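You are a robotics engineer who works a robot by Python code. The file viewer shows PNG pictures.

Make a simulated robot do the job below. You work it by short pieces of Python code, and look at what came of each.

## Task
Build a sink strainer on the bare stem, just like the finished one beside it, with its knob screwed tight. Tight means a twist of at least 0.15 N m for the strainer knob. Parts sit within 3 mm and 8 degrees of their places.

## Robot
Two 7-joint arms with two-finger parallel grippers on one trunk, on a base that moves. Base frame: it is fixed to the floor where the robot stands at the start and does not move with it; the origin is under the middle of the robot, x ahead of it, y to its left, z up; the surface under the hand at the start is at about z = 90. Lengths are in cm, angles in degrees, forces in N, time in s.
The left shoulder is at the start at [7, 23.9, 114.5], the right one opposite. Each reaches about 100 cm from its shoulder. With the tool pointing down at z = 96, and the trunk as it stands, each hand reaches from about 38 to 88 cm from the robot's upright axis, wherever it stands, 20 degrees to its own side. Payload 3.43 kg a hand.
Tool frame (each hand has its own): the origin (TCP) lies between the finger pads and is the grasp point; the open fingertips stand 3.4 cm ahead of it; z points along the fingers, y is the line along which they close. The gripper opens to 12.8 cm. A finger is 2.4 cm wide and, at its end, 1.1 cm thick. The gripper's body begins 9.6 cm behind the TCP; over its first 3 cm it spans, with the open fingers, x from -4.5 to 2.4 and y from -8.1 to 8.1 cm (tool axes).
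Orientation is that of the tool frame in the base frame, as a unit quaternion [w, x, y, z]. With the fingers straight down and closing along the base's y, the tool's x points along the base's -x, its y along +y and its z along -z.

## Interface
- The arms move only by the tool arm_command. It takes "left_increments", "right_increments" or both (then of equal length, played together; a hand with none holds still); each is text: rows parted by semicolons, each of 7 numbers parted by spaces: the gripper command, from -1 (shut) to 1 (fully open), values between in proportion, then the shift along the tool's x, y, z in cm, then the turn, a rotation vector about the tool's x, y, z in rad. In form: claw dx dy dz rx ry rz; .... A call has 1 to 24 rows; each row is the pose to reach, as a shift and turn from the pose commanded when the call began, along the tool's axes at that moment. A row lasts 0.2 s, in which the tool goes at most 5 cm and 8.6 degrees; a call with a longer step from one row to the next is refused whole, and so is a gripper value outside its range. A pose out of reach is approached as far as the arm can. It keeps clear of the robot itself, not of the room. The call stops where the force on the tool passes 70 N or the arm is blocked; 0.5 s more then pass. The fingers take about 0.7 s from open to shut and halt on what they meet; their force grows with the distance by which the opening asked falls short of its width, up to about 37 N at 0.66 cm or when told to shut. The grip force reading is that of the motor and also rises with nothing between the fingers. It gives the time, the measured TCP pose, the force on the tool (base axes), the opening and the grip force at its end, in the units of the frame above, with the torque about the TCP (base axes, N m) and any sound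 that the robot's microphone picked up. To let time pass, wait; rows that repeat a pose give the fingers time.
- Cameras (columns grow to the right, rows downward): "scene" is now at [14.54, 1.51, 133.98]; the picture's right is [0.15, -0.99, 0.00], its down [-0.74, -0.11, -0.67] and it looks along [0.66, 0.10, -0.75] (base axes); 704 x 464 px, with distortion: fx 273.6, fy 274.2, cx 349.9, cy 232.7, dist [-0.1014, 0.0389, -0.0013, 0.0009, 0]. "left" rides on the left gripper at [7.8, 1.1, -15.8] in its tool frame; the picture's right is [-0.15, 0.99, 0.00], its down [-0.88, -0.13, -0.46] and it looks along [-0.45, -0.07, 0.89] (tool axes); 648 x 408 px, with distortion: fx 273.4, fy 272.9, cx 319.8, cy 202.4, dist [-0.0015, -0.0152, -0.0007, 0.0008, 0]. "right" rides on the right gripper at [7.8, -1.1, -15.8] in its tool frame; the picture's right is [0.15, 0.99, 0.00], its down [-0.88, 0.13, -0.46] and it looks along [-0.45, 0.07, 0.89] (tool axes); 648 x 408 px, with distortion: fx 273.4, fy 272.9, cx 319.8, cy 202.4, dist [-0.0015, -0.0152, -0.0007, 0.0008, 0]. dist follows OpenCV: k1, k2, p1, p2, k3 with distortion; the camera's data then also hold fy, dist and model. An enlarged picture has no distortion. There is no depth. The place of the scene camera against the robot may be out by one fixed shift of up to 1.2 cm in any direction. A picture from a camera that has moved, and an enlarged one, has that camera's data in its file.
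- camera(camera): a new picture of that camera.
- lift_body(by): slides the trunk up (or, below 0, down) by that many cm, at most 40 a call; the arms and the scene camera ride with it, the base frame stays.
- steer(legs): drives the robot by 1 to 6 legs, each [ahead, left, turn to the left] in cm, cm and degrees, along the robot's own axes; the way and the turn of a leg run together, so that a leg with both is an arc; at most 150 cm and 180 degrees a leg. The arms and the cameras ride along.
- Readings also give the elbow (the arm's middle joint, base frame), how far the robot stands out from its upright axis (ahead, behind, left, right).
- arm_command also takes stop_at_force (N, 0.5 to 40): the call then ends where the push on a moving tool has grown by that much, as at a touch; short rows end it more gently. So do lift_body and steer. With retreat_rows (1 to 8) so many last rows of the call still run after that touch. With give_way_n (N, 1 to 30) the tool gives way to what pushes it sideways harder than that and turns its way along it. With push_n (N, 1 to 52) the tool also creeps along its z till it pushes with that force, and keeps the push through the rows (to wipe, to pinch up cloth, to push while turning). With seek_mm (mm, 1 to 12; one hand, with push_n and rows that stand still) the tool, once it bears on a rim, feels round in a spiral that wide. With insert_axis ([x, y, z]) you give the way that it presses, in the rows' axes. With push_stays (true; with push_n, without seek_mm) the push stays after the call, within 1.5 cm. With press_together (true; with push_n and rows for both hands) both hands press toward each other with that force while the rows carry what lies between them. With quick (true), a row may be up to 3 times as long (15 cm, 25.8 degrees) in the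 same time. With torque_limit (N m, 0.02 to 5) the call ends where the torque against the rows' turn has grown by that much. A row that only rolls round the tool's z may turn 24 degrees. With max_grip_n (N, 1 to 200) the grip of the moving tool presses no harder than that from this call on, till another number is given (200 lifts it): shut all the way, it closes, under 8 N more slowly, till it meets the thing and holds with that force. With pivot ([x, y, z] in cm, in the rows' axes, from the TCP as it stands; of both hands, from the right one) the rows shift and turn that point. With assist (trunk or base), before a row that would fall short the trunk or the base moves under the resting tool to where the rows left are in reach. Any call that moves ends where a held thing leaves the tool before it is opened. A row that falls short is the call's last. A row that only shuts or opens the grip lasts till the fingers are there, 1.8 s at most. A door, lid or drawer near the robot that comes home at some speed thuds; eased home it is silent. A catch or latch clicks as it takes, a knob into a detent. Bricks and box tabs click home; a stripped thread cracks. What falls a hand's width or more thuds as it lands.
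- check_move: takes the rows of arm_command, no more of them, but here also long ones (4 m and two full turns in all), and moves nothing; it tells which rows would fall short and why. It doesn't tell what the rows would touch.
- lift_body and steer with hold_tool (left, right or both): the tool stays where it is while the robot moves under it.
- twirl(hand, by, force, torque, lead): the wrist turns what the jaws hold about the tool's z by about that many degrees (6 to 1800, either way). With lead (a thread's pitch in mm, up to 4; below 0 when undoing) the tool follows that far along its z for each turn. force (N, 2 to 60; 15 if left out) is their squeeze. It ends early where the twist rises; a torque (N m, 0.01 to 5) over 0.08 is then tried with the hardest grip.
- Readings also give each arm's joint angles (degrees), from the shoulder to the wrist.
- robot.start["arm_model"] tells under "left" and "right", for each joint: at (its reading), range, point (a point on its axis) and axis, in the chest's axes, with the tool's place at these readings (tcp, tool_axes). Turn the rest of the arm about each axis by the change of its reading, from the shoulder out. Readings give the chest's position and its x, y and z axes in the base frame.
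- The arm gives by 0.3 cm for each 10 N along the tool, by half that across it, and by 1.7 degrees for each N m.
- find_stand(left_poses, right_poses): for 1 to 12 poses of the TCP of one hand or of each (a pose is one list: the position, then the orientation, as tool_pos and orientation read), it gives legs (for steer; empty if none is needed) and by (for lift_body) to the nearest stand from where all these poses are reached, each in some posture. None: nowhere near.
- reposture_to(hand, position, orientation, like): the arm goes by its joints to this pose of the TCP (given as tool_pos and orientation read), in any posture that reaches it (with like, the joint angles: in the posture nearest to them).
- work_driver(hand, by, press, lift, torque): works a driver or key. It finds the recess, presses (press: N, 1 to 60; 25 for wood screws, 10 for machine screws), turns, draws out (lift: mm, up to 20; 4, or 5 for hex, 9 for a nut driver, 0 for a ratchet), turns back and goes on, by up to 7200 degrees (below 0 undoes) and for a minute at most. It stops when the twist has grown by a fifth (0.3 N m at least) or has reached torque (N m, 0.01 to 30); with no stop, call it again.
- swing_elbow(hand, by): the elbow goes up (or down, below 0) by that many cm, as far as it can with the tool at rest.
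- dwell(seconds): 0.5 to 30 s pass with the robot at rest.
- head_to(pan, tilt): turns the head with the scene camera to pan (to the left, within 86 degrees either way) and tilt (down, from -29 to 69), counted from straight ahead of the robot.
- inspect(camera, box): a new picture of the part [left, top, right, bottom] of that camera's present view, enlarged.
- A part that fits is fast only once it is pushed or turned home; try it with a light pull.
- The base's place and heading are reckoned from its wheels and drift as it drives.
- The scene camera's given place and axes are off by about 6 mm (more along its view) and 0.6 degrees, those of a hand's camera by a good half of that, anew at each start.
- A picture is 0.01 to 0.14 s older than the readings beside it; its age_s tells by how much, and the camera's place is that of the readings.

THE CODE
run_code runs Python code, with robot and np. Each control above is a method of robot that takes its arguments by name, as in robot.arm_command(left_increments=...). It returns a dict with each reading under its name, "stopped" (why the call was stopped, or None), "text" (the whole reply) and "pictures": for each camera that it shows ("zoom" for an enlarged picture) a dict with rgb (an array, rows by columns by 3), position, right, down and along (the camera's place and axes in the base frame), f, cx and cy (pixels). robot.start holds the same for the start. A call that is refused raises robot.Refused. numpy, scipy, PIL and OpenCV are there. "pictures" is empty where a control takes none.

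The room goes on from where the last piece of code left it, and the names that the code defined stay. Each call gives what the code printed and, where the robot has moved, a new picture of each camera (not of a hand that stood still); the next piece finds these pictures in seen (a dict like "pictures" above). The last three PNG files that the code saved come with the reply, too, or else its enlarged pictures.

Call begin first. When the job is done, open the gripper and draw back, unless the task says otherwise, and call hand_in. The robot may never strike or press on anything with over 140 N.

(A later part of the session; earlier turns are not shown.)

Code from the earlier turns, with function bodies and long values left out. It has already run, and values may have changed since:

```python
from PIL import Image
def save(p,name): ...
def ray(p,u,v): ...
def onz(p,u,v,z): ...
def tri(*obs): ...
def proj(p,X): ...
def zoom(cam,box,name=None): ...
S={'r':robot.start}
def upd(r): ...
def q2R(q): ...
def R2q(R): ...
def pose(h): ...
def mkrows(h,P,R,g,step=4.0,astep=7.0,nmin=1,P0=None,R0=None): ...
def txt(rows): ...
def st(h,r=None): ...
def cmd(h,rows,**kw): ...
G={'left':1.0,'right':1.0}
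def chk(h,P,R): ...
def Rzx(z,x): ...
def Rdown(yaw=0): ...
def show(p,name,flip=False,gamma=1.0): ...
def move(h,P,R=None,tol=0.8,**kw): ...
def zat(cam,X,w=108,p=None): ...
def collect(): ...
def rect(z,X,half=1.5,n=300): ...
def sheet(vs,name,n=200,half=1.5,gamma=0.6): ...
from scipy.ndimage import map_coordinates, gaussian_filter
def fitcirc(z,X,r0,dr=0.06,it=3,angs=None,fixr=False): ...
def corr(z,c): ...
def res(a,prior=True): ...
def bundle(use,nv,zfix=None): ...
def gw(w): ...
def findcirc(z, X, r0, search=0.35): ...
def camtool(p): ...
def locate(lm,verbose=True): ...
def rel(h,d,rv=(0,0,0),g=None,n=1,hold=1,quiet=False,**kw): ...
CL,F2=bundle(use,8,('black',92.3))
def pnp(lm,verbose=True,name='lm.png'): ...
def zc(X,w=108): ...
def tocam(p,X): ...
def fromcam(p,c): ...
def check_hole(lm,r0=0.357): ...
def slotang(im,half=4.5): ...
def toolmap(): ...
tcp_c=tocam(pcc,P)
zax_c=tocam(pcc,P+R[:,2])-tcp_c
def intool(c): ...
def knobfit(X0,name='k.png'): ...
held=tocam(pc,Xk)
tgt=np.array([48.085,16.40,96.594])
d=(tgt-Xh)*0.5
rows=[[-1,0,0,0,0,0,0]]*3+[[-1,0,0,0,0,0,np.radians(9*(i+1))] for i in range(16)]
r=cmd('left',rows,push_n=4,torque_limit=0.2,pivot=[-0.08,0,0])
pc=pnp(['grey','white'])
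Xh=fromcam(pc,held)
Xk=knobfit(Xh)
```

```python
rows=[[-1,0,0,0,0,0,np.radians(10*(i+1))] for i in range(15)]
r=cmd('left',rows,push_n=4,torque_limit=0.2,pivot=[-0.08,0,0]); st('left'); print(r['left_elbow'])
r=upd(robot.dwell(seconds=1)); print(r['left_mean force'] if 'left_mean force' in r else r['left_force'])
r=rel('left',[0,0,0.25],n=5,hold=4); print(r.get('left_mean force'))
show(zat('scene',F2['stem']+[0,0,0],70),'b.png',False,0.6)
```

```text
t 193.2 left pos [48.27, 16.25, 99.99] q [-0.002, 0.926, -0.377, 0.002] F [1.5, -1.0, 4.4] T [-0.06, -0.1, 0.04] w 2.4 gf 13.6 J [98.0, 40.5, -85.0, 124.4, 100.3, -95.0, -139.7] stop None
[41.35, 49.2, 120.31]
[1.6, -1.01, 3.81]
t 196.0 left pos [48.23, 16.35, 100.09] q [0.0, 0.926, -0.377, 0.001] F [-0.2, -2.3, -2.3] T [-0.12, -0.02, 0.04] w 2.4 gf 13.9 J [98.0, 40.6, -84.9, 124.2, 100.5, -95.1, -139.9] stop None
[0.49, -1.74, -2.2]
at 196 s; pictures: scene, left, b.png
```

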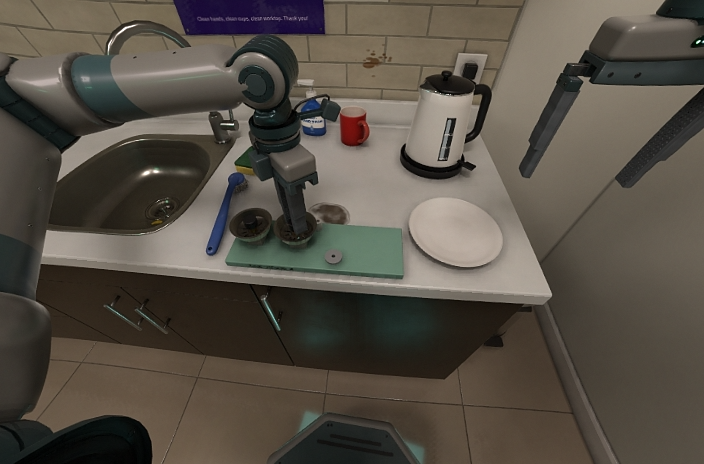

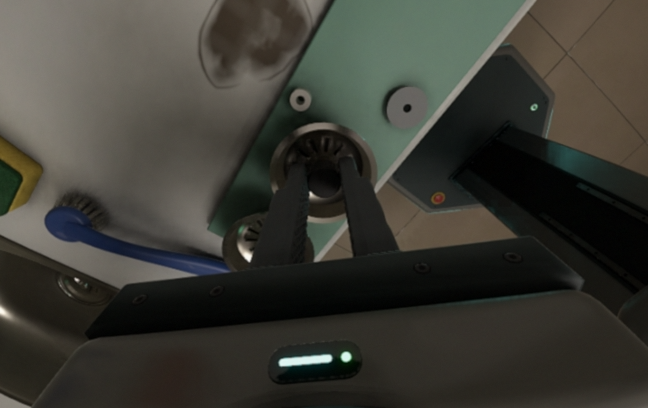

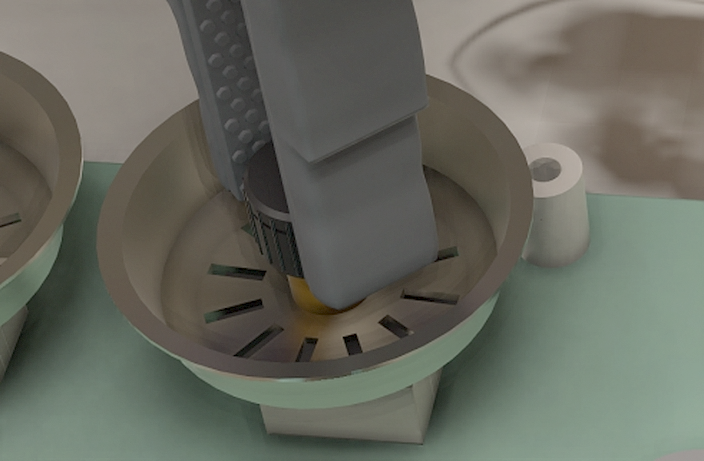

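```python
rel('left',[0,0,-0.08],n=1,hold=1)
rel('left',[0,0,0],g=gw(3.2),hold=2)
rows=[[G['left'],0,0,0,0,0,-np.radians(15*(i+1))] for i in range(10)]
cmd('left',rows); st('left')
rows=[[G['left'],0,0,0,0,0,-np.radians(12*(i+1))] for i in range(10)]
cmd('left',rows+[rows[-1]]); st('left')
pc=pnp(['grey','white']); Xh=fromcam(pc,held); print(Xh); Xk=knobfit(Xh); print(intool(tocam(pc,Xk)))
zb=zc([48.1,16.4,95],150); show(zb,'a.png',False,0.5)
show(zat('scene',F2['stem']+[0,3,0],110),'b.png',False,0.6)
```

```text
t 196.5 left pos [48.23, 16.35, 100.1] q [0.0, 0.926, -0.377, 0.001] F [0.9, -1.6, -1.6] T [-0.15, 0.02, 0.05] w 2.4 gf 13.8 J [98.0, 40.5, -84.9, 124.2, 100.6, -95.1, -139.9] stop None
t 197.5 left pos [48.16, 16.28, 100.18] q [-0.001, 0.926, -0.377, 0.0] F [1.2, -0.2, 0.9] T [0.02, 0.01, -0.01] w 3.24 gf 0.0 J [98.0, 40.6, -84.9, 124.1, 100.6, -95.2, -140.0] stop None
t 200.1 left pos [48.23, 16.43, 99.97] q [-0.003, 0.606, 0.796, 0.001] F [0.3, 0.4, -0.3] T [0.0, 0.0, 0.0] w 3.24 gf 0.0 J [105.7, 40.6, -94.7, 124.1, 102.9, -88.1, 8.2] stop None
t 202.6 left pos [48.17, 16.28, 100.11] q [0.0, -0.388, 0.921, 0.002] F [-0.1, -0.2, -0.8] T [-0.02, 0.01, 0.0] w 3.24 gf 0.1 J [113.8, 39.6, -104.8, 124.1, 105.6, -80.8, 126.6] stop None
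  grey off [-0.033  0.003] r 0.355 e 0.0018 True
  white off [-0.016  0.017] r 0.355 e 0.0020 True
pnp [ 0.028  0.001 -0.053] [ 0.005  0.01  -0.008] res [-0.001 -0.002  0.001  0.002]
[48.156 16.509 97.932]
knob outer [48.05  16.385 97.832] 1.232 0.0026 inner [48.08  16.407 97.932] 1.154 0.0073
[0.03  0.025 2.153]
at 203 s; pictures: scene, left, k.png, a.png, b.png
```

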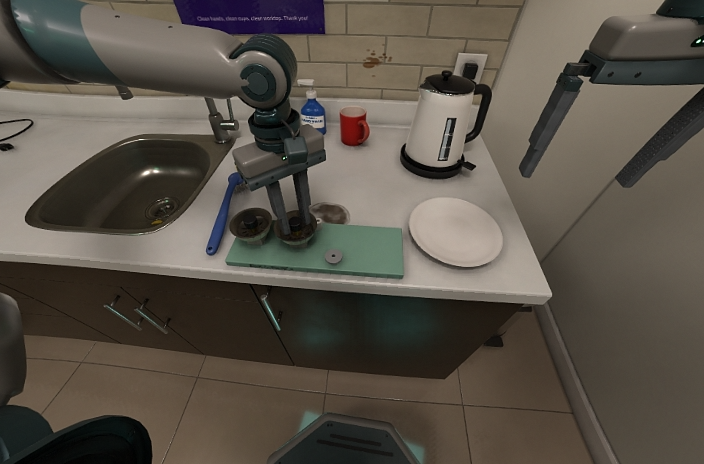

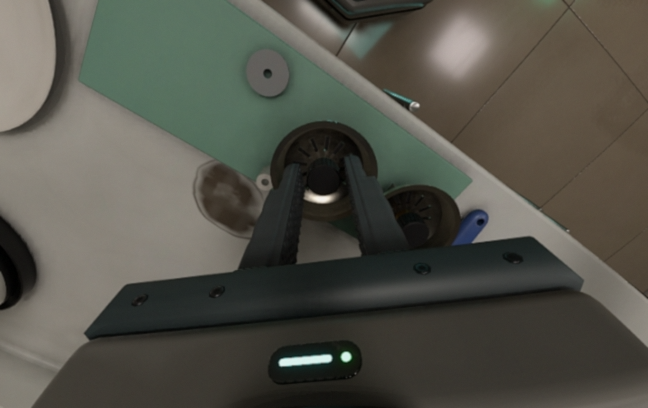

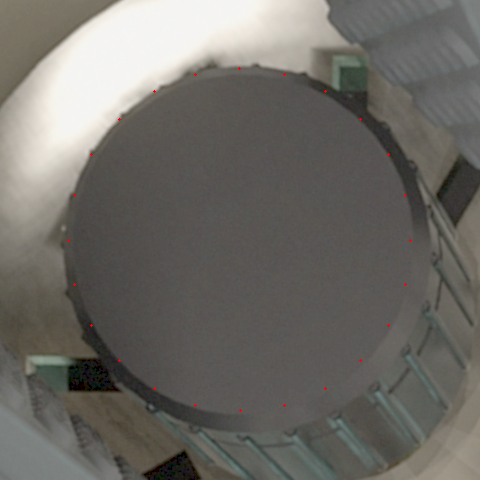

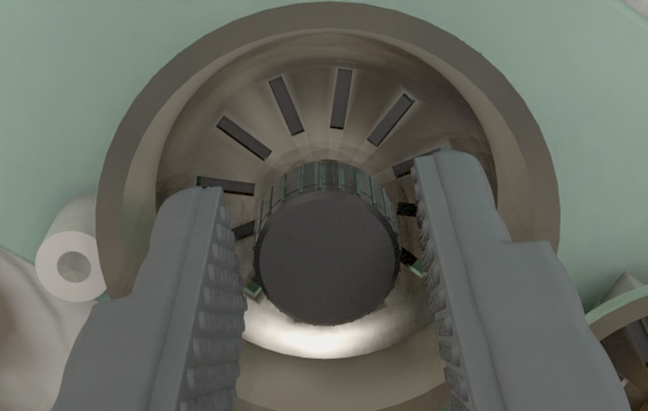

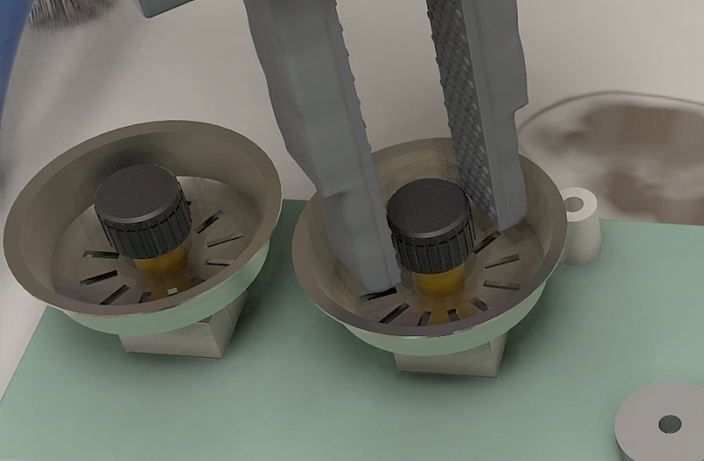

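```python
r=upd(robot.twirl(hand='left',by=720,force=12,lead=1.0,torque=0.06)); print(r['text'])
G['left']=gw(r['left_grip_width'])
show(zat('scene',F2['stem']+[0,3,0],110),'b.png',False,0.6)
```

```text
time: 243.2
left_tool_pos: [48.17, 16.37, 99.98]
left_orientation: [0.001, 0.923, 0.384, 0.002]
left_force: [0.0, -0.5, 0.2]
left_mean force: [-0.15, -0.03, -0.04]
left_torque: [-0.03, -0.04, -0.04]
left_grip_width: 3.86
left_gripper_force: 0.0
left_joint angles: [84.7, 38.2, -67.8, 124.4, 96.9, -107.9, -48.4]
left_elbow: [42.46, 48.21, 112.87]
right_tool_pos: [49.81, -26.25, 115.23]
right_orientation: [0.0, -0.002, 1.0, -0.001]
right_force: [0.4, -0.6, 0.6]
right_mean force: [-0.09, -0.13, 0.11]
right_torque: [-0.02, 0.01, -0.01]
right_grip_width: 12.8
right_gripper_force: 0.1
right_joint angles: [130.1, 49.0, -104.5, 112.3, -60.3, 95.6, -118.7]
right_elbow: [31.07, -54.16, 134.4]
trunk travel left (down, up): [-63.2, 30.8]
robot x, y, heading: [0.19, 0.29, -0.2]
stands out: [56.7, 29.9, 56.0, 62.0]
chest position: [0.48, 0.01, 115.03]
chest axes: [[1.0, 0.0, -0.0038], [0.0, 1.0, 0.0004], [0.0038, -0.0004, 1.0]]
head pan, tilt: [8.7, 48.0]
fingers rolled: 720.0
strokes: 5
at 243 s; pictures: scene, left, b.png
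```

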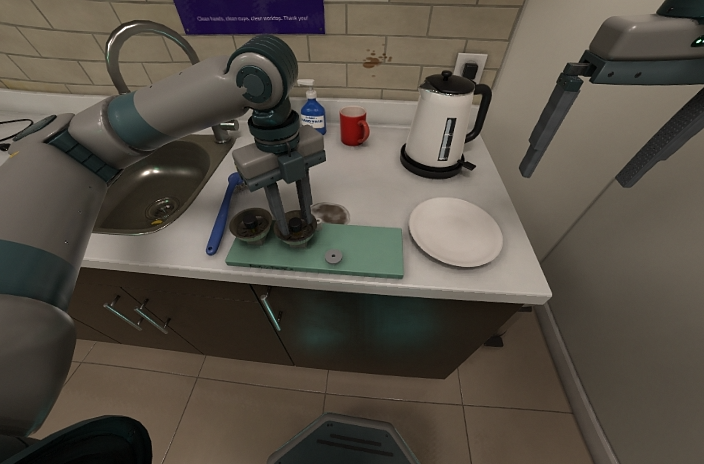

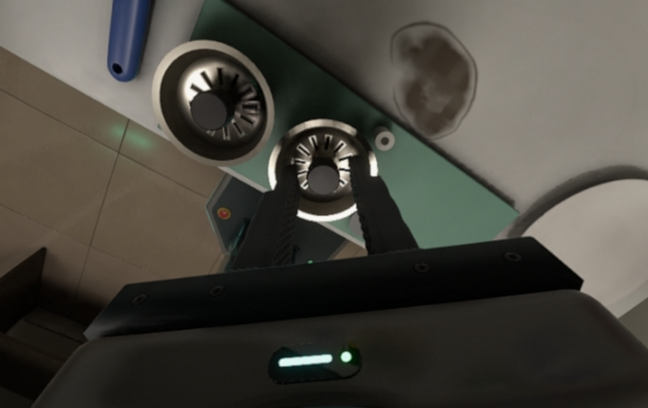

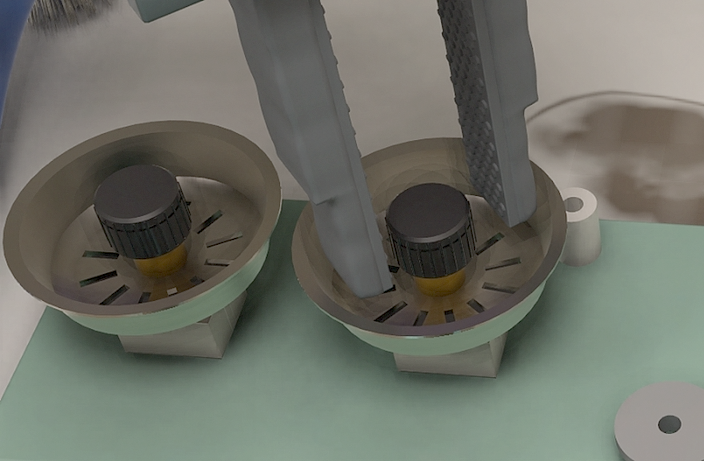

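```python
rel('left',[0,0,4],n=5)
upd(robot.swing_elbow(hand='left',by=17)); st('left'); print(S['r']['left_elbow'])
P,R=pose('left')
rows=[[G['left'],0,0,0,0,0,-np.radians(15*(i+1))] for i in range(11)]
cmd('left',rows+[rows[-1]]); st('left')
def survey():
    pc=pnp(['grey','white'])
    z=zc([48.1,16.4,96],150); show(z,'a.png',False,0.5)
    z2=zc([48.1,16.4,97.5])
    for h in (97.3,97.6):
        print(h,findcirc(z2,[48.08,16.4,h-0.1],1.24,0.25))
    Xr,r,e=findcirc(z,[48.1,16.4,96.6],4.13,0.3); print('rim',Xr,r,e)
    A=rect(z,[Xr[0],Xr[1],94.5],4.5,450); print('slots',slotang(A))
    Image.fromarray(((A/255.)**0.6*255).astype(np.uint8)).save('c.png')
    return z
rel('left',[0,0,0],g=1,hold=3,max_grip_n=200)
z=survey()
```

```text
t 244.8 left pos [48.12, 16.45, 103.99] q [0.001, 0.923, 0.384, 0.002] F [0.1, -0.2, 0.3] T [-0.01, 0.0, 0.04] w 3.86 gf 0.1 J [96.3, 39.4, -75.4, 122.4, 103.9, -102.9, -49.7] stop None
t 246.5 left pos [48.08, 16.43, 103.91] q [0.001, 0.923, 0.384, 0.002] F [-0.7, 0.4, 0.3] T [-0.01, -0.04, -0.01] w 3.86 gf 0.1 J [127.5, 36.8, -116.1, 122.5, 114.2, -73.7, -59.5] stop None
[36.75, 47.22, 135.95]
t 249.3 left pos [48.18, 16.3, 104.04] q [0.004, -0.261, 0.965, -0.001] F [-0.1, -0.6, -0.4] T [-0.01, 0.02, 0.02] w 3.86 gf 0.1 J [134.7, 33.4, -125.6, 122.5, 118.2, -66.2, 101.8] stop None
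t 250.6 left pos [48.25, 16.43, 104.0] q [0.003, -0.261, 0.965, -0.001] F [0.3, -0.5, 0.3] T [-0.02, -0.02, -0.01] w 12.8 gf 0.1 J [134.7, 33.4, -125.6, 122.5, 118.2, -66.3, 101.7] stop None
  grey off [0.006 0.089] r 0.355 e 0.0019 True
  white off [0.012 0.097] r 0.356 e 0.0022 True
pnp [ 0.071  0.035 -0.006] [-0.014  0.033 -0.007] res [-0.001 -0.001  0.002  0.001]
97.3 (array([48.178, 16.452, 97.2  ]), np.float64(1.266011980602872), np.float64(0.007450970319974945))
97.6 (array([48.059, 16.404, 97.5  ]), np.float64(1.2703367434792687), np.float64(0.007017164904238634))
rim [48.122 16.473 96.6  ] 4.128362595261647 0.0022961544107391596
slots (np.float64(-4.284620522379788), np.float64(0.3819109115893432))
at 251 s; pictures: scene, left, lm.png, a.png, c.png
```

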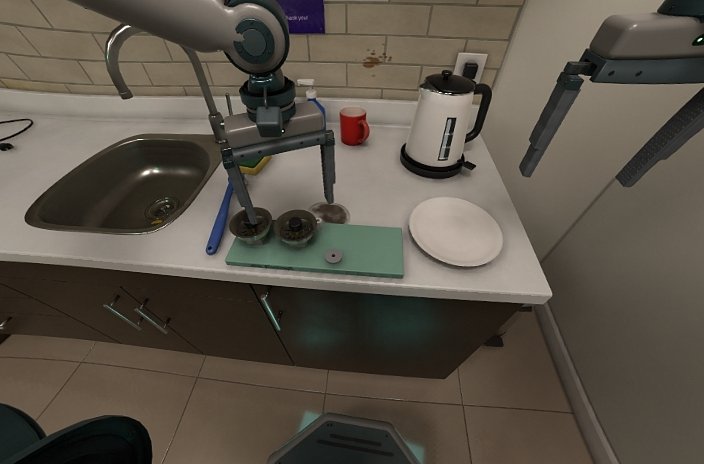

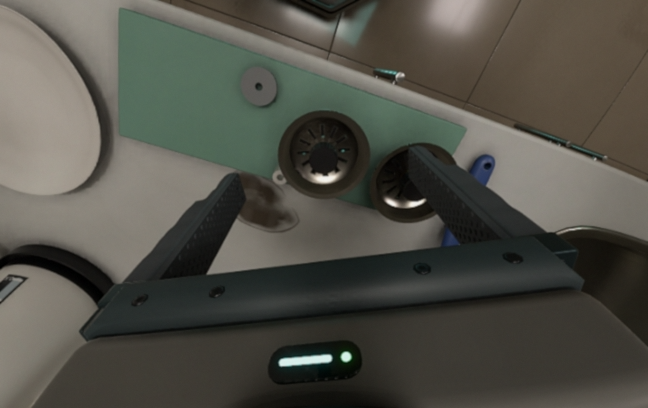

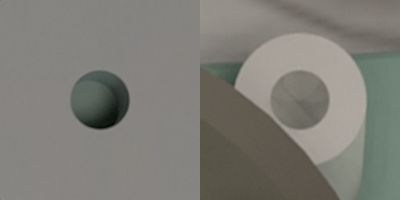

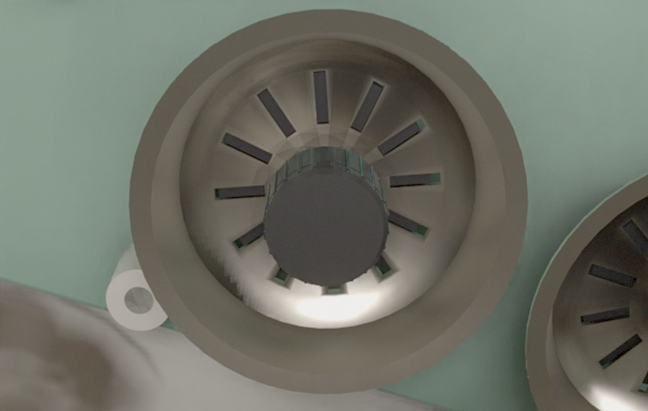

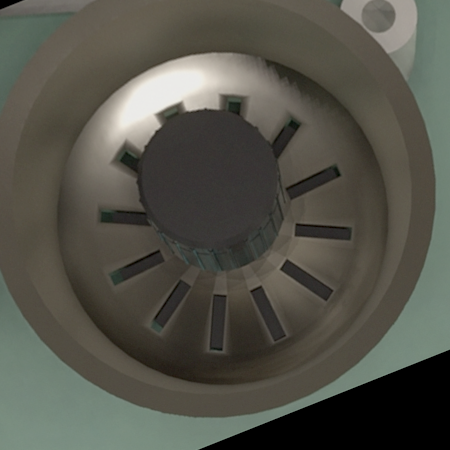

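```python
move('left',[48.15,16.35,102.5],Rdown(62),g=gw(9.2),hold=2)
pc=pnp(['grey','white']); Xa=fromcam(pc,tcp_c+2.2*zax_c); print(Xa)
d=np.array([48.12,16.47,98.6])-Xa
rel('left',d,n=5,hold=2,stop_at_force=3); assert not S['r']['stopped']
pc=pnp(['grey','white']); Xa=fromcam(pc,tcp_c+2.2*zax_c); print(Xa)
d=np.array([48.12,16.47,96.8])-Xa; assert np.linalg.norm(d[:2])<0.3
rel('left',d,n=8,hold=2,stop_at_force=3); assert not S['r']['stopped']
pc=pnp(['grey','white']); Xa=fromcam(pc,tcp_c+2.2*zax_c); print(Xa)
show(zc([48.1,16.4,96],220),'a.png',False,0.5)
show(zat('scene',F2['stem']+[0,3,0],110),'b.png',False,0.6)
```

```text
t 252.3 left pos [48.07, 16.27, 102.66] q [0.001, -0.514, 0.858, 0.0] F [0.1, 0.0, -0.5] T [0.01, 0.01, 0.0] w 9.21 gf 0.1 J [132.4, 33.7, -124.9, 123.2, 116.1, -66.1, 135.0] stop None
  grey off [ 0.036 -0.046] r 0.355 e 0.0014 True
  white off [ 0.035 -0.034] r 0.355 e 0.0018 True
pnp [-0.042 -0.004 -0.019] [ 0.008 -0.006 -0.039] res [-0.003 -0.001  0.002  0.001]
[ 48.086  16.322 100.4  ]
t 253.9 left pos [48.31, 16.32, 100.81] q [0.001, -0.513, 0.858, -0.001] F [0.6, 0.2, 0.1] T [0.0, 0.01, -0.02] w 9.21 gf 0.0 J [130.7, 33.5, -125.8, 124.0, 113.6, -64.5, 136.2] stop None
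  grey off [0.012 0.012] r 0.354 e 0.0012 True
  white off [0.052 0.031] r 0.354 e 0.0019 True
pnp [ 0.005  0.056 -0.081] [-0.015 -0.008  0.009] res [ 0.002 -0.002 -0.002  0.003]
[48.145 16.416 98.512]
t 256.2 left pos [48.12, 16.4, 99.01] q [0.001, -0.513, 0.858, -0.001] F [-0.4, -0.7, -0.6] T [0.01, -0.02, 0.0] w 9.21 gf 0.2 J [129.1, 33.3, -126.7, 124.8, 111.2, -62.9, 137.7] stop None
  grey off [ 0.097 -0.099] r 0.355 e 0.0012 True
  white off [ 0.098 -0.106] r 0.366 e 0.0039 True
pnp [-0.125 -0.02  -0.002] [ 0.005 -0.043  0.009] res [ 0.001  0.001 -0.002 -0.001]
[48.068 16.421 96.732]
at 256 s; pictures: scene, left, lm.png, a.png, b.png
```

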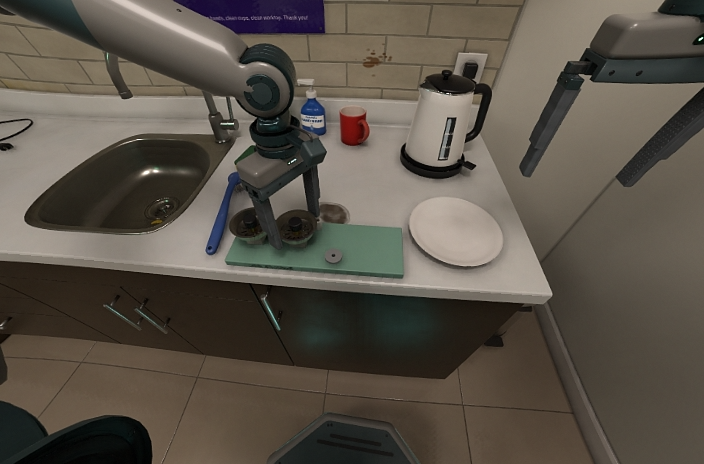

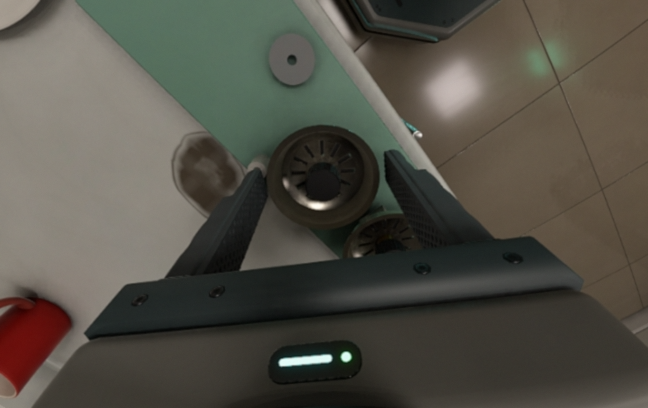

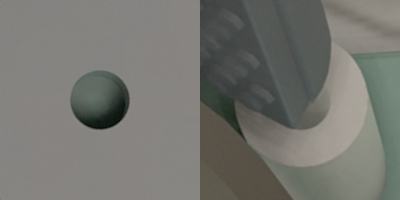

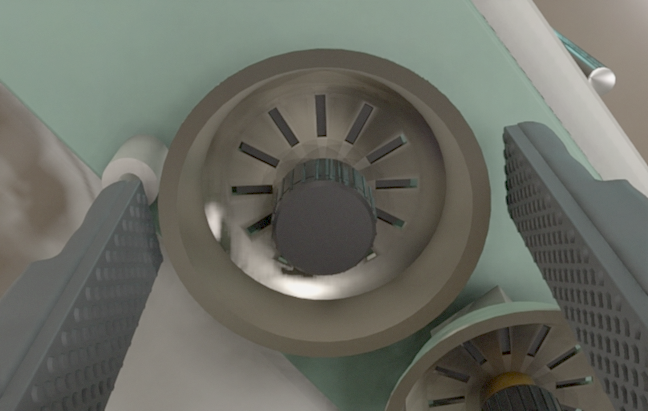

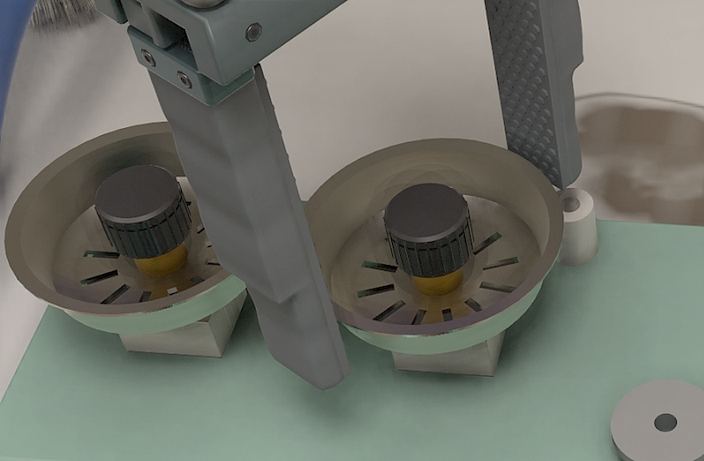

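```python
rel('left',[0,0,0],g=-1,hold=4,max_grip_n=10)
rel('left',[0,0,0],rv=[0,0,np.radians(12)],n=6,hold=1,torque_limit=0.25)
rel('left',[0,0,0],g=gw(9.1),hold=2)
rel('left',[0,0,4],n=5,hold=2)
z=survey()
```

```text
t 258.1 left pos [48.13, 16.37, 99.05] q [-0.001, -0.514, 0.858, -0.002] F [-1.0, 0.4, 2.4] T [-0.03, 0.01, 0.0] w 7.9 gf 8.1 J [129.0, 33.5, -126.6, 124.7, 111.4, -62.9, 137.4] stop None
t 259.8 left pos [48.25, 16.53, 99.07] q [0.001, -0.6, 0.8, -0.004] F [0.1, -0.6, -0.3] T [0.0, 0.02, -0.04] w 7.9 gf 8.5 J [130.1, 33.0, -127.9, 124.8, 111.7, -61.7, 149.0] stop None
t 260.9 left pos [48.23, 16.52, 99.11] q [0.001, -0.6, 0.8, -0.004] F [-0.1, 0.1, -0.3] T [0.0, 0.0, -0.03] w 9.11 gf 0.1 J [130.1, 33.0, -127.9, 124.7, 111.9, -61.8, 149.0] stop None
t 262.5 left pos [48.03, 16.39, 103.03] q [0.001, -0.6, 0.8, -0.004] F [0.4, 0.4, -0.4] T [0.03, 0.0, 0.01] w 9.11 gf 0.1 J [133.6, 33.7, -125.9, 123.5, 116.7, -65.3, 146.3] stop None
  grey off [ 0.02  -0.038] r 0.355 e 0.0012 True
  white off [ 0.029 -0.047] r 0.355 e 0.0021 True
pnp [-0.032 -0.019 -0.016] [ 0.006 -0.029  0.034] res [ 0.003  0.001 -0.003 -0.002]
97.3 (array([48.173, 16.512, 97.2  ]), np.float64(1.2735524235772082), np.float64(0.006726413104241935))
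97.6 (array([48.118, 16.401, 97.5  ]), np.float64(1.2684757654744114), np.float64(0.008335392059611535))
rim [48.15  16.499 96.6  ] 4.13389106060633 0.00220157613164762
slots (np.float64(7.51218033199586), np.float64(0.4169123468028691))
at 262 s; pictures: scene, left, lm.png, a.png, c.png
```

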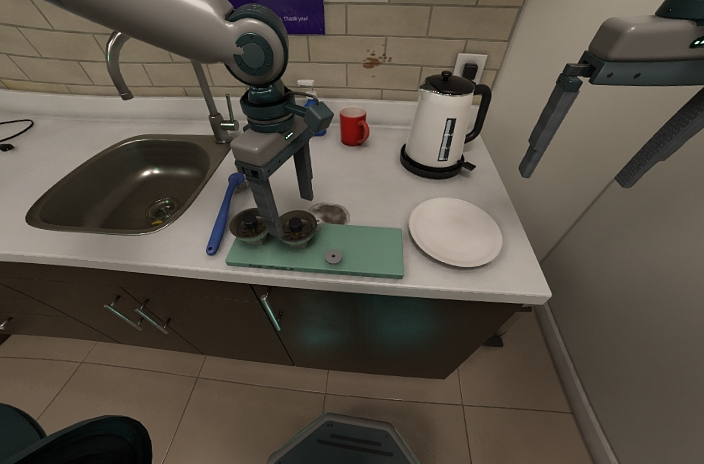

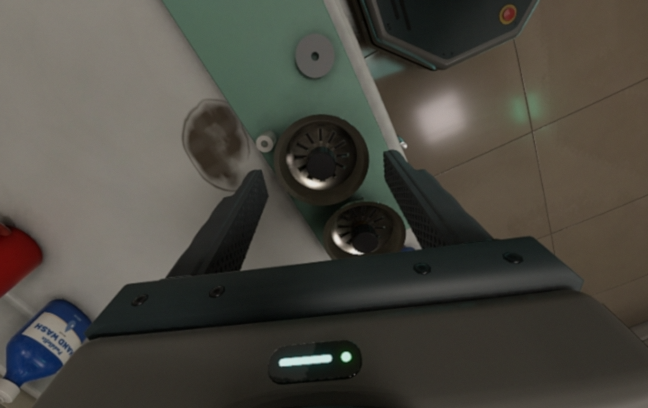

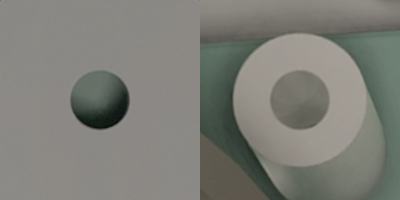

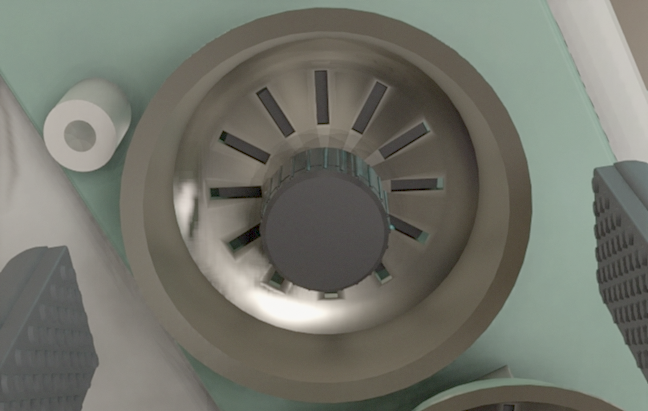

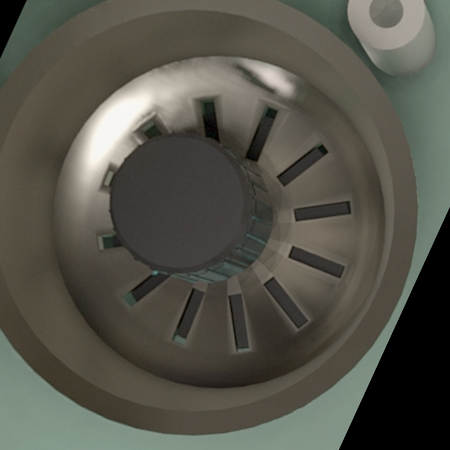

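```python
move('left',[48.1,16.35,102.3],Rdown(45),g=gw(3.3),hold=3,max_grip_n=200)
pc=pnp(['grey','white']); Xa=fromcam(pc,tcp_c+2.2*zax_c); print(Xa, fromcam(pc,zax_c)-pc['position'])
K=np.array([48.10,16.42,97.55])
d=K+[0,0,0.9]-Xa
rel('left',d,n=5,hold=2,stop_at_force=3); assert not S['r']['stopped']
pc=pnp(['grey','white']); Xa=fromcam(pc,tcp_c+2.2*zax_c); print(Xa)
d=K-Xa; assert np.linalg.norm(d[:2])<0.3
rel('left',d,n=5,hold=2,stop_at_force=3); assert not S['r']['stopped']
pc=pnp(['grey','white']); Xa=fromcam(pc,tcp_c+2.2*zax_c); print(Xa)
Xk=knobfit(K); print(intool(tocam(pc,Xk)))
if np.linalg.norm((K-Xa)[:2])>0.06:
    d=K-Xa; rel('left',[d[0]*.7,d[1]*.7,0],hold=2)
r=upd(robot.twirl(hand='left',by=1080,force=12,lead=1.0,torque=0.22)); print(r['text'])
G['left']=gw(r['left_grip_width'])
show(zat('scene',F2['stem']+[0,3,0],110),'b.png',False,0.6)
```

```text
t 264.1 left pos [48.1, 16.34, 102.42] q [-0.001, -0.383, 0.924, 0.0] F [-0.4, 0.2, -0.5] T [0.0, 0.01, -0.02] w 3.35 gf 0.0 J [129.0, 35.4, -121.1, 123.3, 113.9, -69.2, 119.8] stop None
  grey off [-0.055  0.006] r 0.354 e 0.0016 True
  white off [-0.043  0.006] r 0.355 e 0.0021 True
pnp [ 0.033 -0.02  -0.036] [0.009 0.005 0.022] res [ 0.002 -0.001 -0.001  0.001]
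[ 48.13   16.518 100.096] [-0.002  0.    -1.   ]
t 265.7 left pos [48.29, 16.28, 100.66] q [-0.001, -0.385, 0.923, 0.002] F [0.0, -0.7, 0.1] T [0.0, -0.03, 0.03] w 3.35 gf 0.0 J [128.0, 34.7, -122.5, 123.9, 112.2, -67.2, 120.9] stop None
  grey off [0.054 0.008] r 0.354 e 0.0017 True
  white off [0.059 0.017] r 0.356 e 0.0020 True
pnp [-0.016  0.044  0.001] [-0.015 -0.001 -0.021] res [-0.002  0.     0.001  0.001]
[48.146 16.3   98.461]
t 267.3 left pos [48.07, 16.53, 99.57] q [-0.001, -0.383, 0.924, 0.001] F [-0.9, 1.0, -0.1] T [-0.02, -0.02, 0.0] w 3.35 gf 0.1 J [127.2, 34.7, -123.0, 124.5, 110.9, -66.4, 121.6] stop None
  grey off [ 0.078 -0.142] r 0.356 e 0.0018 True
  white off [ 0.094 -0.136] r 0.355 e 0.0019 True
pnp [-0.136 -0.002 -0.041] [ 0.003 -0.045 -0.004] res [-0.    -0.001 -0.001  0.001]
[48.005 16.404 97.53 ]
knob outer [48.145 16.447 97.45 ] 1.247 0.0038 inner [48.174 16.472 97.55 ] 1.165 0.0058
[-0.166 -0.07   2.178]
t 268.0 left pos [48.16, 16.42, 99.73] q [-0.001, -0.383, 0.924, 0.001] F [-0.4, -0.3, -0.5] T [-0.01, 0.03, 0.01] w 3.35 gf 0.2 J [127.2, 34.8, -123.0, 124.4, 110.9, -66.5, 121.5] stop None
time: 311.7
left_tool_pos: [48.22, 16.27, 99.81]
left_orientation: [-0.009, 0.749, 0.662, 0.002]
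left_force: [0.1, -0.4, 0.4]
left_mean force: [-0.1, -0.09, 0.12]
left_torque: [-0.01, 0.01, -0.05]
left_grip_width: 3.87
left_gripper_force: 0.0
left_joint angles: [92.9, 39.5, -79.0, 123.7, 99.4, -100.3, -11.8]
left_elbow: [41.91, 48.46, 117.43]
right_tool_pos: [49.81, -26.25, 115.23]
right_orientation: [0.0, -0.002, 1.0, -0.001]
right_force: [0.5, 0.5, 0.1]
right_mean force: [-0.09, 0.0, 0.1]
right_torque: [0.01, -0.01, -0.02]
right_grip_width: 12.8
right_gripper_force: 0.1
right_joint angles: [130.1, 49.0, -104.5, 112.3, -60.3, 95.6, -118.7]
right_elbow: [31.06, -54.19, 133.94]
trunk travel left (down, up): [-63.2, 30.8]
robot x, y, heading: [0.19, 0.29, -0.2]
stands out: [55.1, 29.9, 56.1, 62.0]
chest position: [0.42, -0.05, 115.16]
chest axes: [[1.0, 0.0, -0.0038], [0.0, 1.0, 0.0004], [0.0038, -0.0004, 1.0]]
head pan, tilt: [8.7, 48.0]
fingers rolled: 499.0
strokes: 6
stopped: the twist at the wrist rose to the torque asked for
at 312 s; pictures: scene, left, lm.png, k.png, b.png
```

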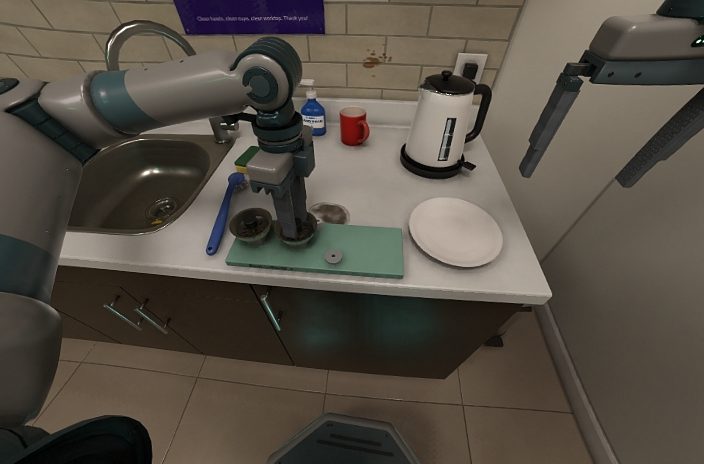

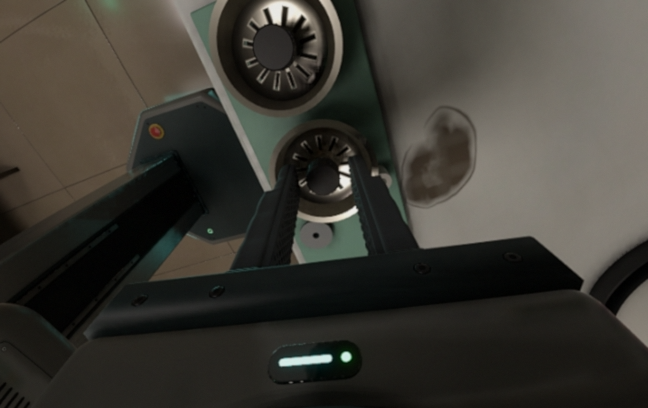

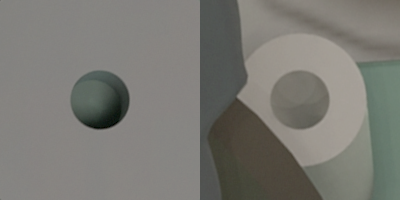

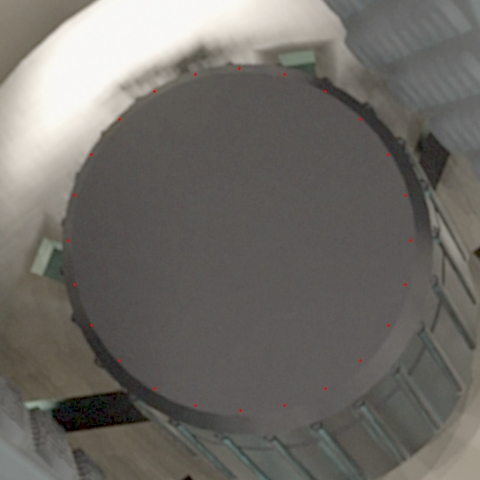

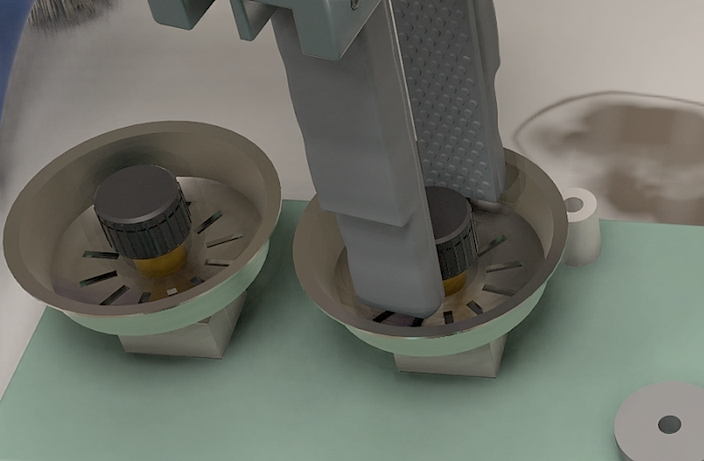

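```python
def tq(n=6):
    T=[];Fm=[]
    for i in range(n):
        r=upd(robot.dwell(seconds=0.5)); T.append(r['left_torque']); Fm.append(r['left_mean force'])
    return np.mean(T,0),np.std(T,0)[2],np.mean(Fm,0)
def yaw(): 
    R=pose('left')[1]; return np.degrees(np.arctan2(-R[1,0],-R[0,0]))
P,R=pose('left'); print(R[:,2])
b=tq(); print('open',b,yaw())
rel('left',[0,0,0],g=-1,hold=4,max_grip_n=30)
print('gripped',tq(),yaw())
for i in range(8):
    r=cmd('left',[[-1,0,0,0,0,0,np.radians(0.4)],[-1,0,0,0,0,0,np.radians(0.8)],[-1,0,0,0,0,0,np.radians(0.8)]],torque_limit=0.25)
    t=tq(4); print(i,t,round(yaw(),2),r['stopped'])
    if t[0][2]-b[0][2]>0.2: break
```

```text
[-0.009  0.016 -1.   ]
open (array([ 0.003, -0.007,  0.003]), np.float64(0.018856180831641266), array([-0.095, -0.085,  0.103])) -97.06123391687446
t 316.5 left pos [48.22, 16.31, 99.83] q [-0.01, 0.75, 0.662, 0.002] F [0.4, 0.4, 2.9] T [0.03, -0.04, 0.0] w 2.38 gf 26.9 J [92.9, 39.4, -79.0, 123.6, 99.4, -100.5, -11.9] stop None
gripped (array([ 0.033, -0.015, -0.005]), np.float64(0.020615528128088305), array([0.093, 0.647, 2.353])) -97.13708901628662
0 (array([-0.048, -0.055,  0.033]), np.float64(0.017853571071357124), array([ 0.268, -0.46 ,  2.095])) -97.55 None
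1 (array([ 0.02 , -0.028,  0.033]), np.float64(0.004330127018922195), array([-0.19 ,  0.713, -0.1  ])) -98.36 None
2 (array([-0.048, -0.035,  0.048]), np.float64(0.008291561975888498), array([-0.01 , -0.542, -0.015])) -99.25 None
3 (array([ 0.045, -0.03 ,  0.065]), np.float64(0.01118033988749895), array([-0.422,  0.833,  2.513])) -100.23 None
4 (array([ 0.1  , -0.02 ,  0.077]), np.float64(0.03031088913245535), array([-0.285,  1.02 ,  2.645])) -100.72 None
5 (array([ 0.048, -0.012,  0.09 ]), np.float64(0.018708286933869705), array([-0.15 ,  0.988,  2.607])) -101.86 None
6 (array([-0.068, -0.048,  0.075]), np.float64(0.015), array([ 0.34 , -1.015,  2.152])) -102.34 None
7 (array([-0.025, -0.188,  0.073]), np.float64(0.023848480035423645), array([ 2.337, -0.903,  2.425])) -103.4 None
at 342 s; pictures: scene, left
```

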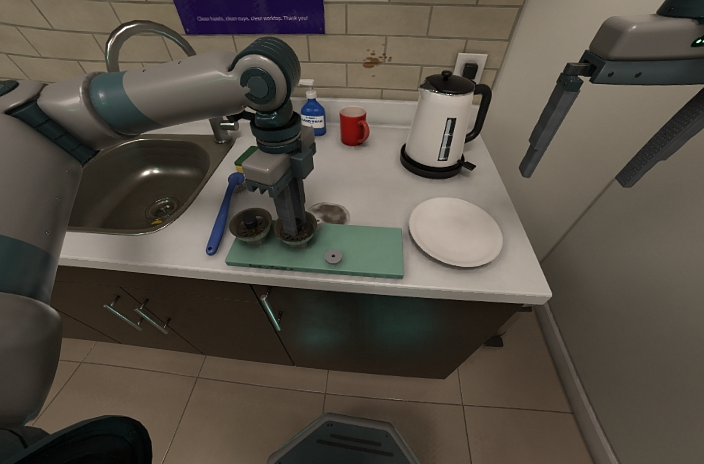

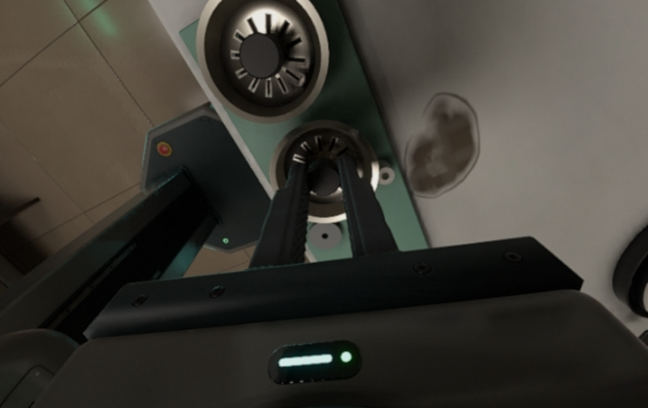

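```python
def snap(name):
    z=zoom('left',[270,130,378,198+10]); show(z,name,False,0.5); return z
s0=snap('a.png')
y0=yaw()
rows=[[-1,0,0,0,0,0,np.radians(1.5*(i+1))] for i in range(16)]
r=cmd('left',rows,torque_limit=0.14); st('left'); print(yaw()-y0)
print([l for l in r['text'].split('\n') if 'sound' in l or 'stopp' in l or 'heard' in l])
for i in range(3): print(tq(2))
s1=snap('b.png')
```

```text
t 343.6 left pos [48.16, 16.32, 99.76] q [-0.008, 0.808, 0.589, 0.002] F [0.5, 0.9, -0.5] T [0.02, -0.05, 0.14] w 2.38 gf 27.0 J [92.3, 39.5, -78.1, 124.0, 99.1, -100.9, -22.5] stop stopped in row 4 (left hand): the torque grew by the amount asked; the commanded pose is now the measured one
-4.424706364072534
['stopped in row 4 (left hand): the torque grew by the amount asked; the commanded pose is now the measured one']
(array([ 0.045, -0.08 ,  0.065]), np.float64(0.0050000000000000044), array([-0.12 ,  0.575,  0.075]))
(array([ 0.03 , -0.035,  0.09 ]), np.float64(0.010000000000000002), array([-0.125,  0.61 ,  0.17 ]))
(array([-0.05 , -0.04 ,  0.085]), np.float64(0.015), array([-0.08 , -0.255, -0.155]))
at 347 s; pictures: scene, left, a.png, b.png
```

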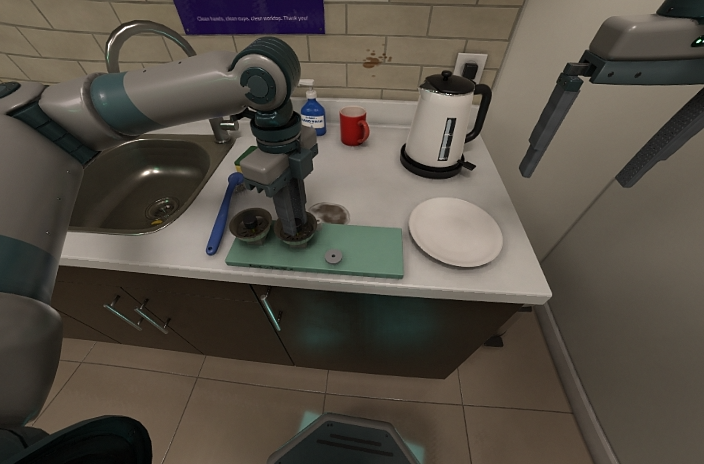

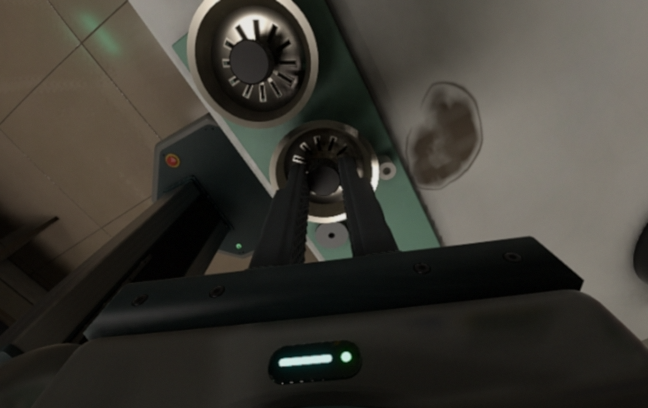

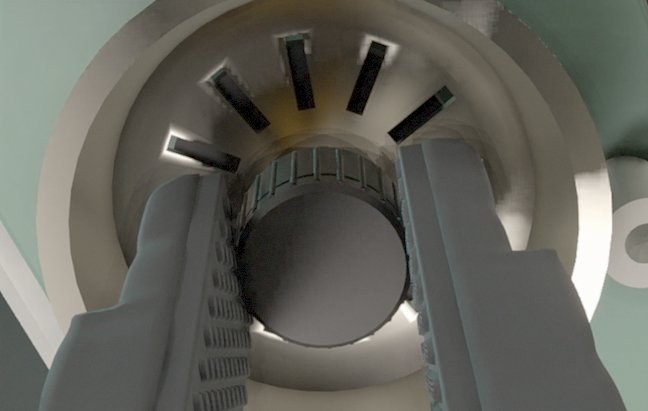

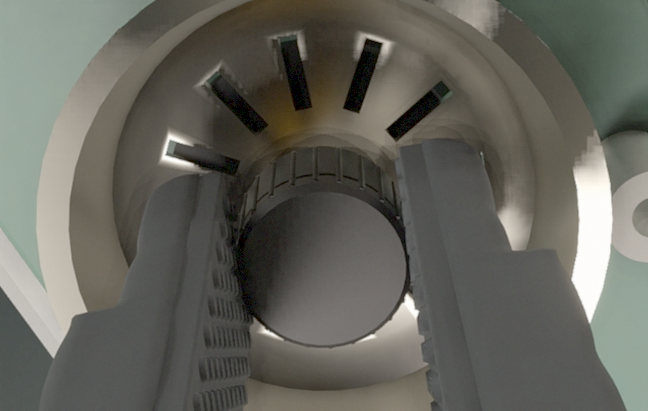

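```python
def angles():
    p=robot.camera(camera='left')['pictures']['left']; pc=corr(p,CL)
    z=corr(zoom('left',[270,130,378,208]),CL)
    c=fromcam(z,held); Xo,ro,eo=findcirc(z,c-[0,0,0.1],1.24,0.2)
    R=camtool(p)[1]; a0=np.arctan2(R[1,0],R[0,0])
    im=gaussian_filter(np.log(np.asarray(z['rgb']).astype(float).mean(-1)+10),0.7)
    def samp(th,rr,hh):
        pts=np.stack([Xo[0]+np.cos(th)*rr,Xo[1]+np.sin(th)*rr,Xo[2]+hh+0*th],-1).reshape(-1,3)
        uv=proj(z,pts); return map_coordinates(im,[uv[:,1],uv[:,0]],order=1)
    th=a0+np.radians(np.linspace(-45,45,360,endpoint=False))
    v=np.mean([samp(th,r,-2.8) for r in np.linspace(1.7,2.2,6)],0); v=v-v.mean()
    sl=np.degrees(np.angle((-v*np.exp(12j*th)).sum()))/12
    th=a0+np.radians(np.linspace(-30,30,360,endpoint=False))
    v=np.mean([samp(th,1.27,h) for h in np.linspace(-1.3,-0.5,8)],0); v=np.abs(np.gradient(v)); v-=v.mean()
    rb=np.degrees(np.angle((v*np.exp(24j*th)).sum()))/24
    return round(yaw(),2),round(rb,2),round(sl,2),round(Xo[2],2)
print('yaw, rib(mod15), slot(mod30)',angles())
for i in range(5):
    rows=[[-1,0,0,0,0,0,np.radians(0.5*(j+1))] for j in range(4)]
    r=cmd('left',rows,torque_limit=0.2); T0=r['left_torque'][2]
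    t=tq(3); print(i,T0,t[0],t[2],angles(),r['stopped'])
    if t[0][2]>0.19: break
```

```text
yaw, rib(mod15), slot(mod30) (np.float64(-108.07), np.float64(-7.35), np.float64(-12.89), np.float64(97.3))
0 0.11 [-0.04  -0.06   0.087] [-0.19  -0.717  0.01 ] (np.float64(-109.95), np.float64(5.87), np.float64(-14.24), np.float64(97.46)) None
1 0.1 [-0.08  -0.08   0.097] [ 2.143 -1.037  0.05 ] (np.float64(-111.6), np.float64(4.74), np.float64(14.1), np.float64(97.42)) None
2 0.12 [ 0.033 -0.107  0.1  ] [ 2.357  0.633 -0.003] (np.float64(-113.67), np.float64(2.63), np.float64(13.24), np.float64(97.4)) None
3 0.15 [ 0.05  -0.057  0.117] [-0.19   0.463 -0.033] (np.float64(-115.74), np.float64(0.96), np.float64(11.94), np.float64(97.43)) None
4 0.17 [ 0.027 -0.073  0.133] [-0.36   0.543  0.133] (np.float64(-117.74), np.float64(-1.0), np.float64(10.52), np.float64(97.38)) None
at 360 s; pictures: scene, left, 652_zoom.png, 658_zoom.png, 664_zoom.png
```

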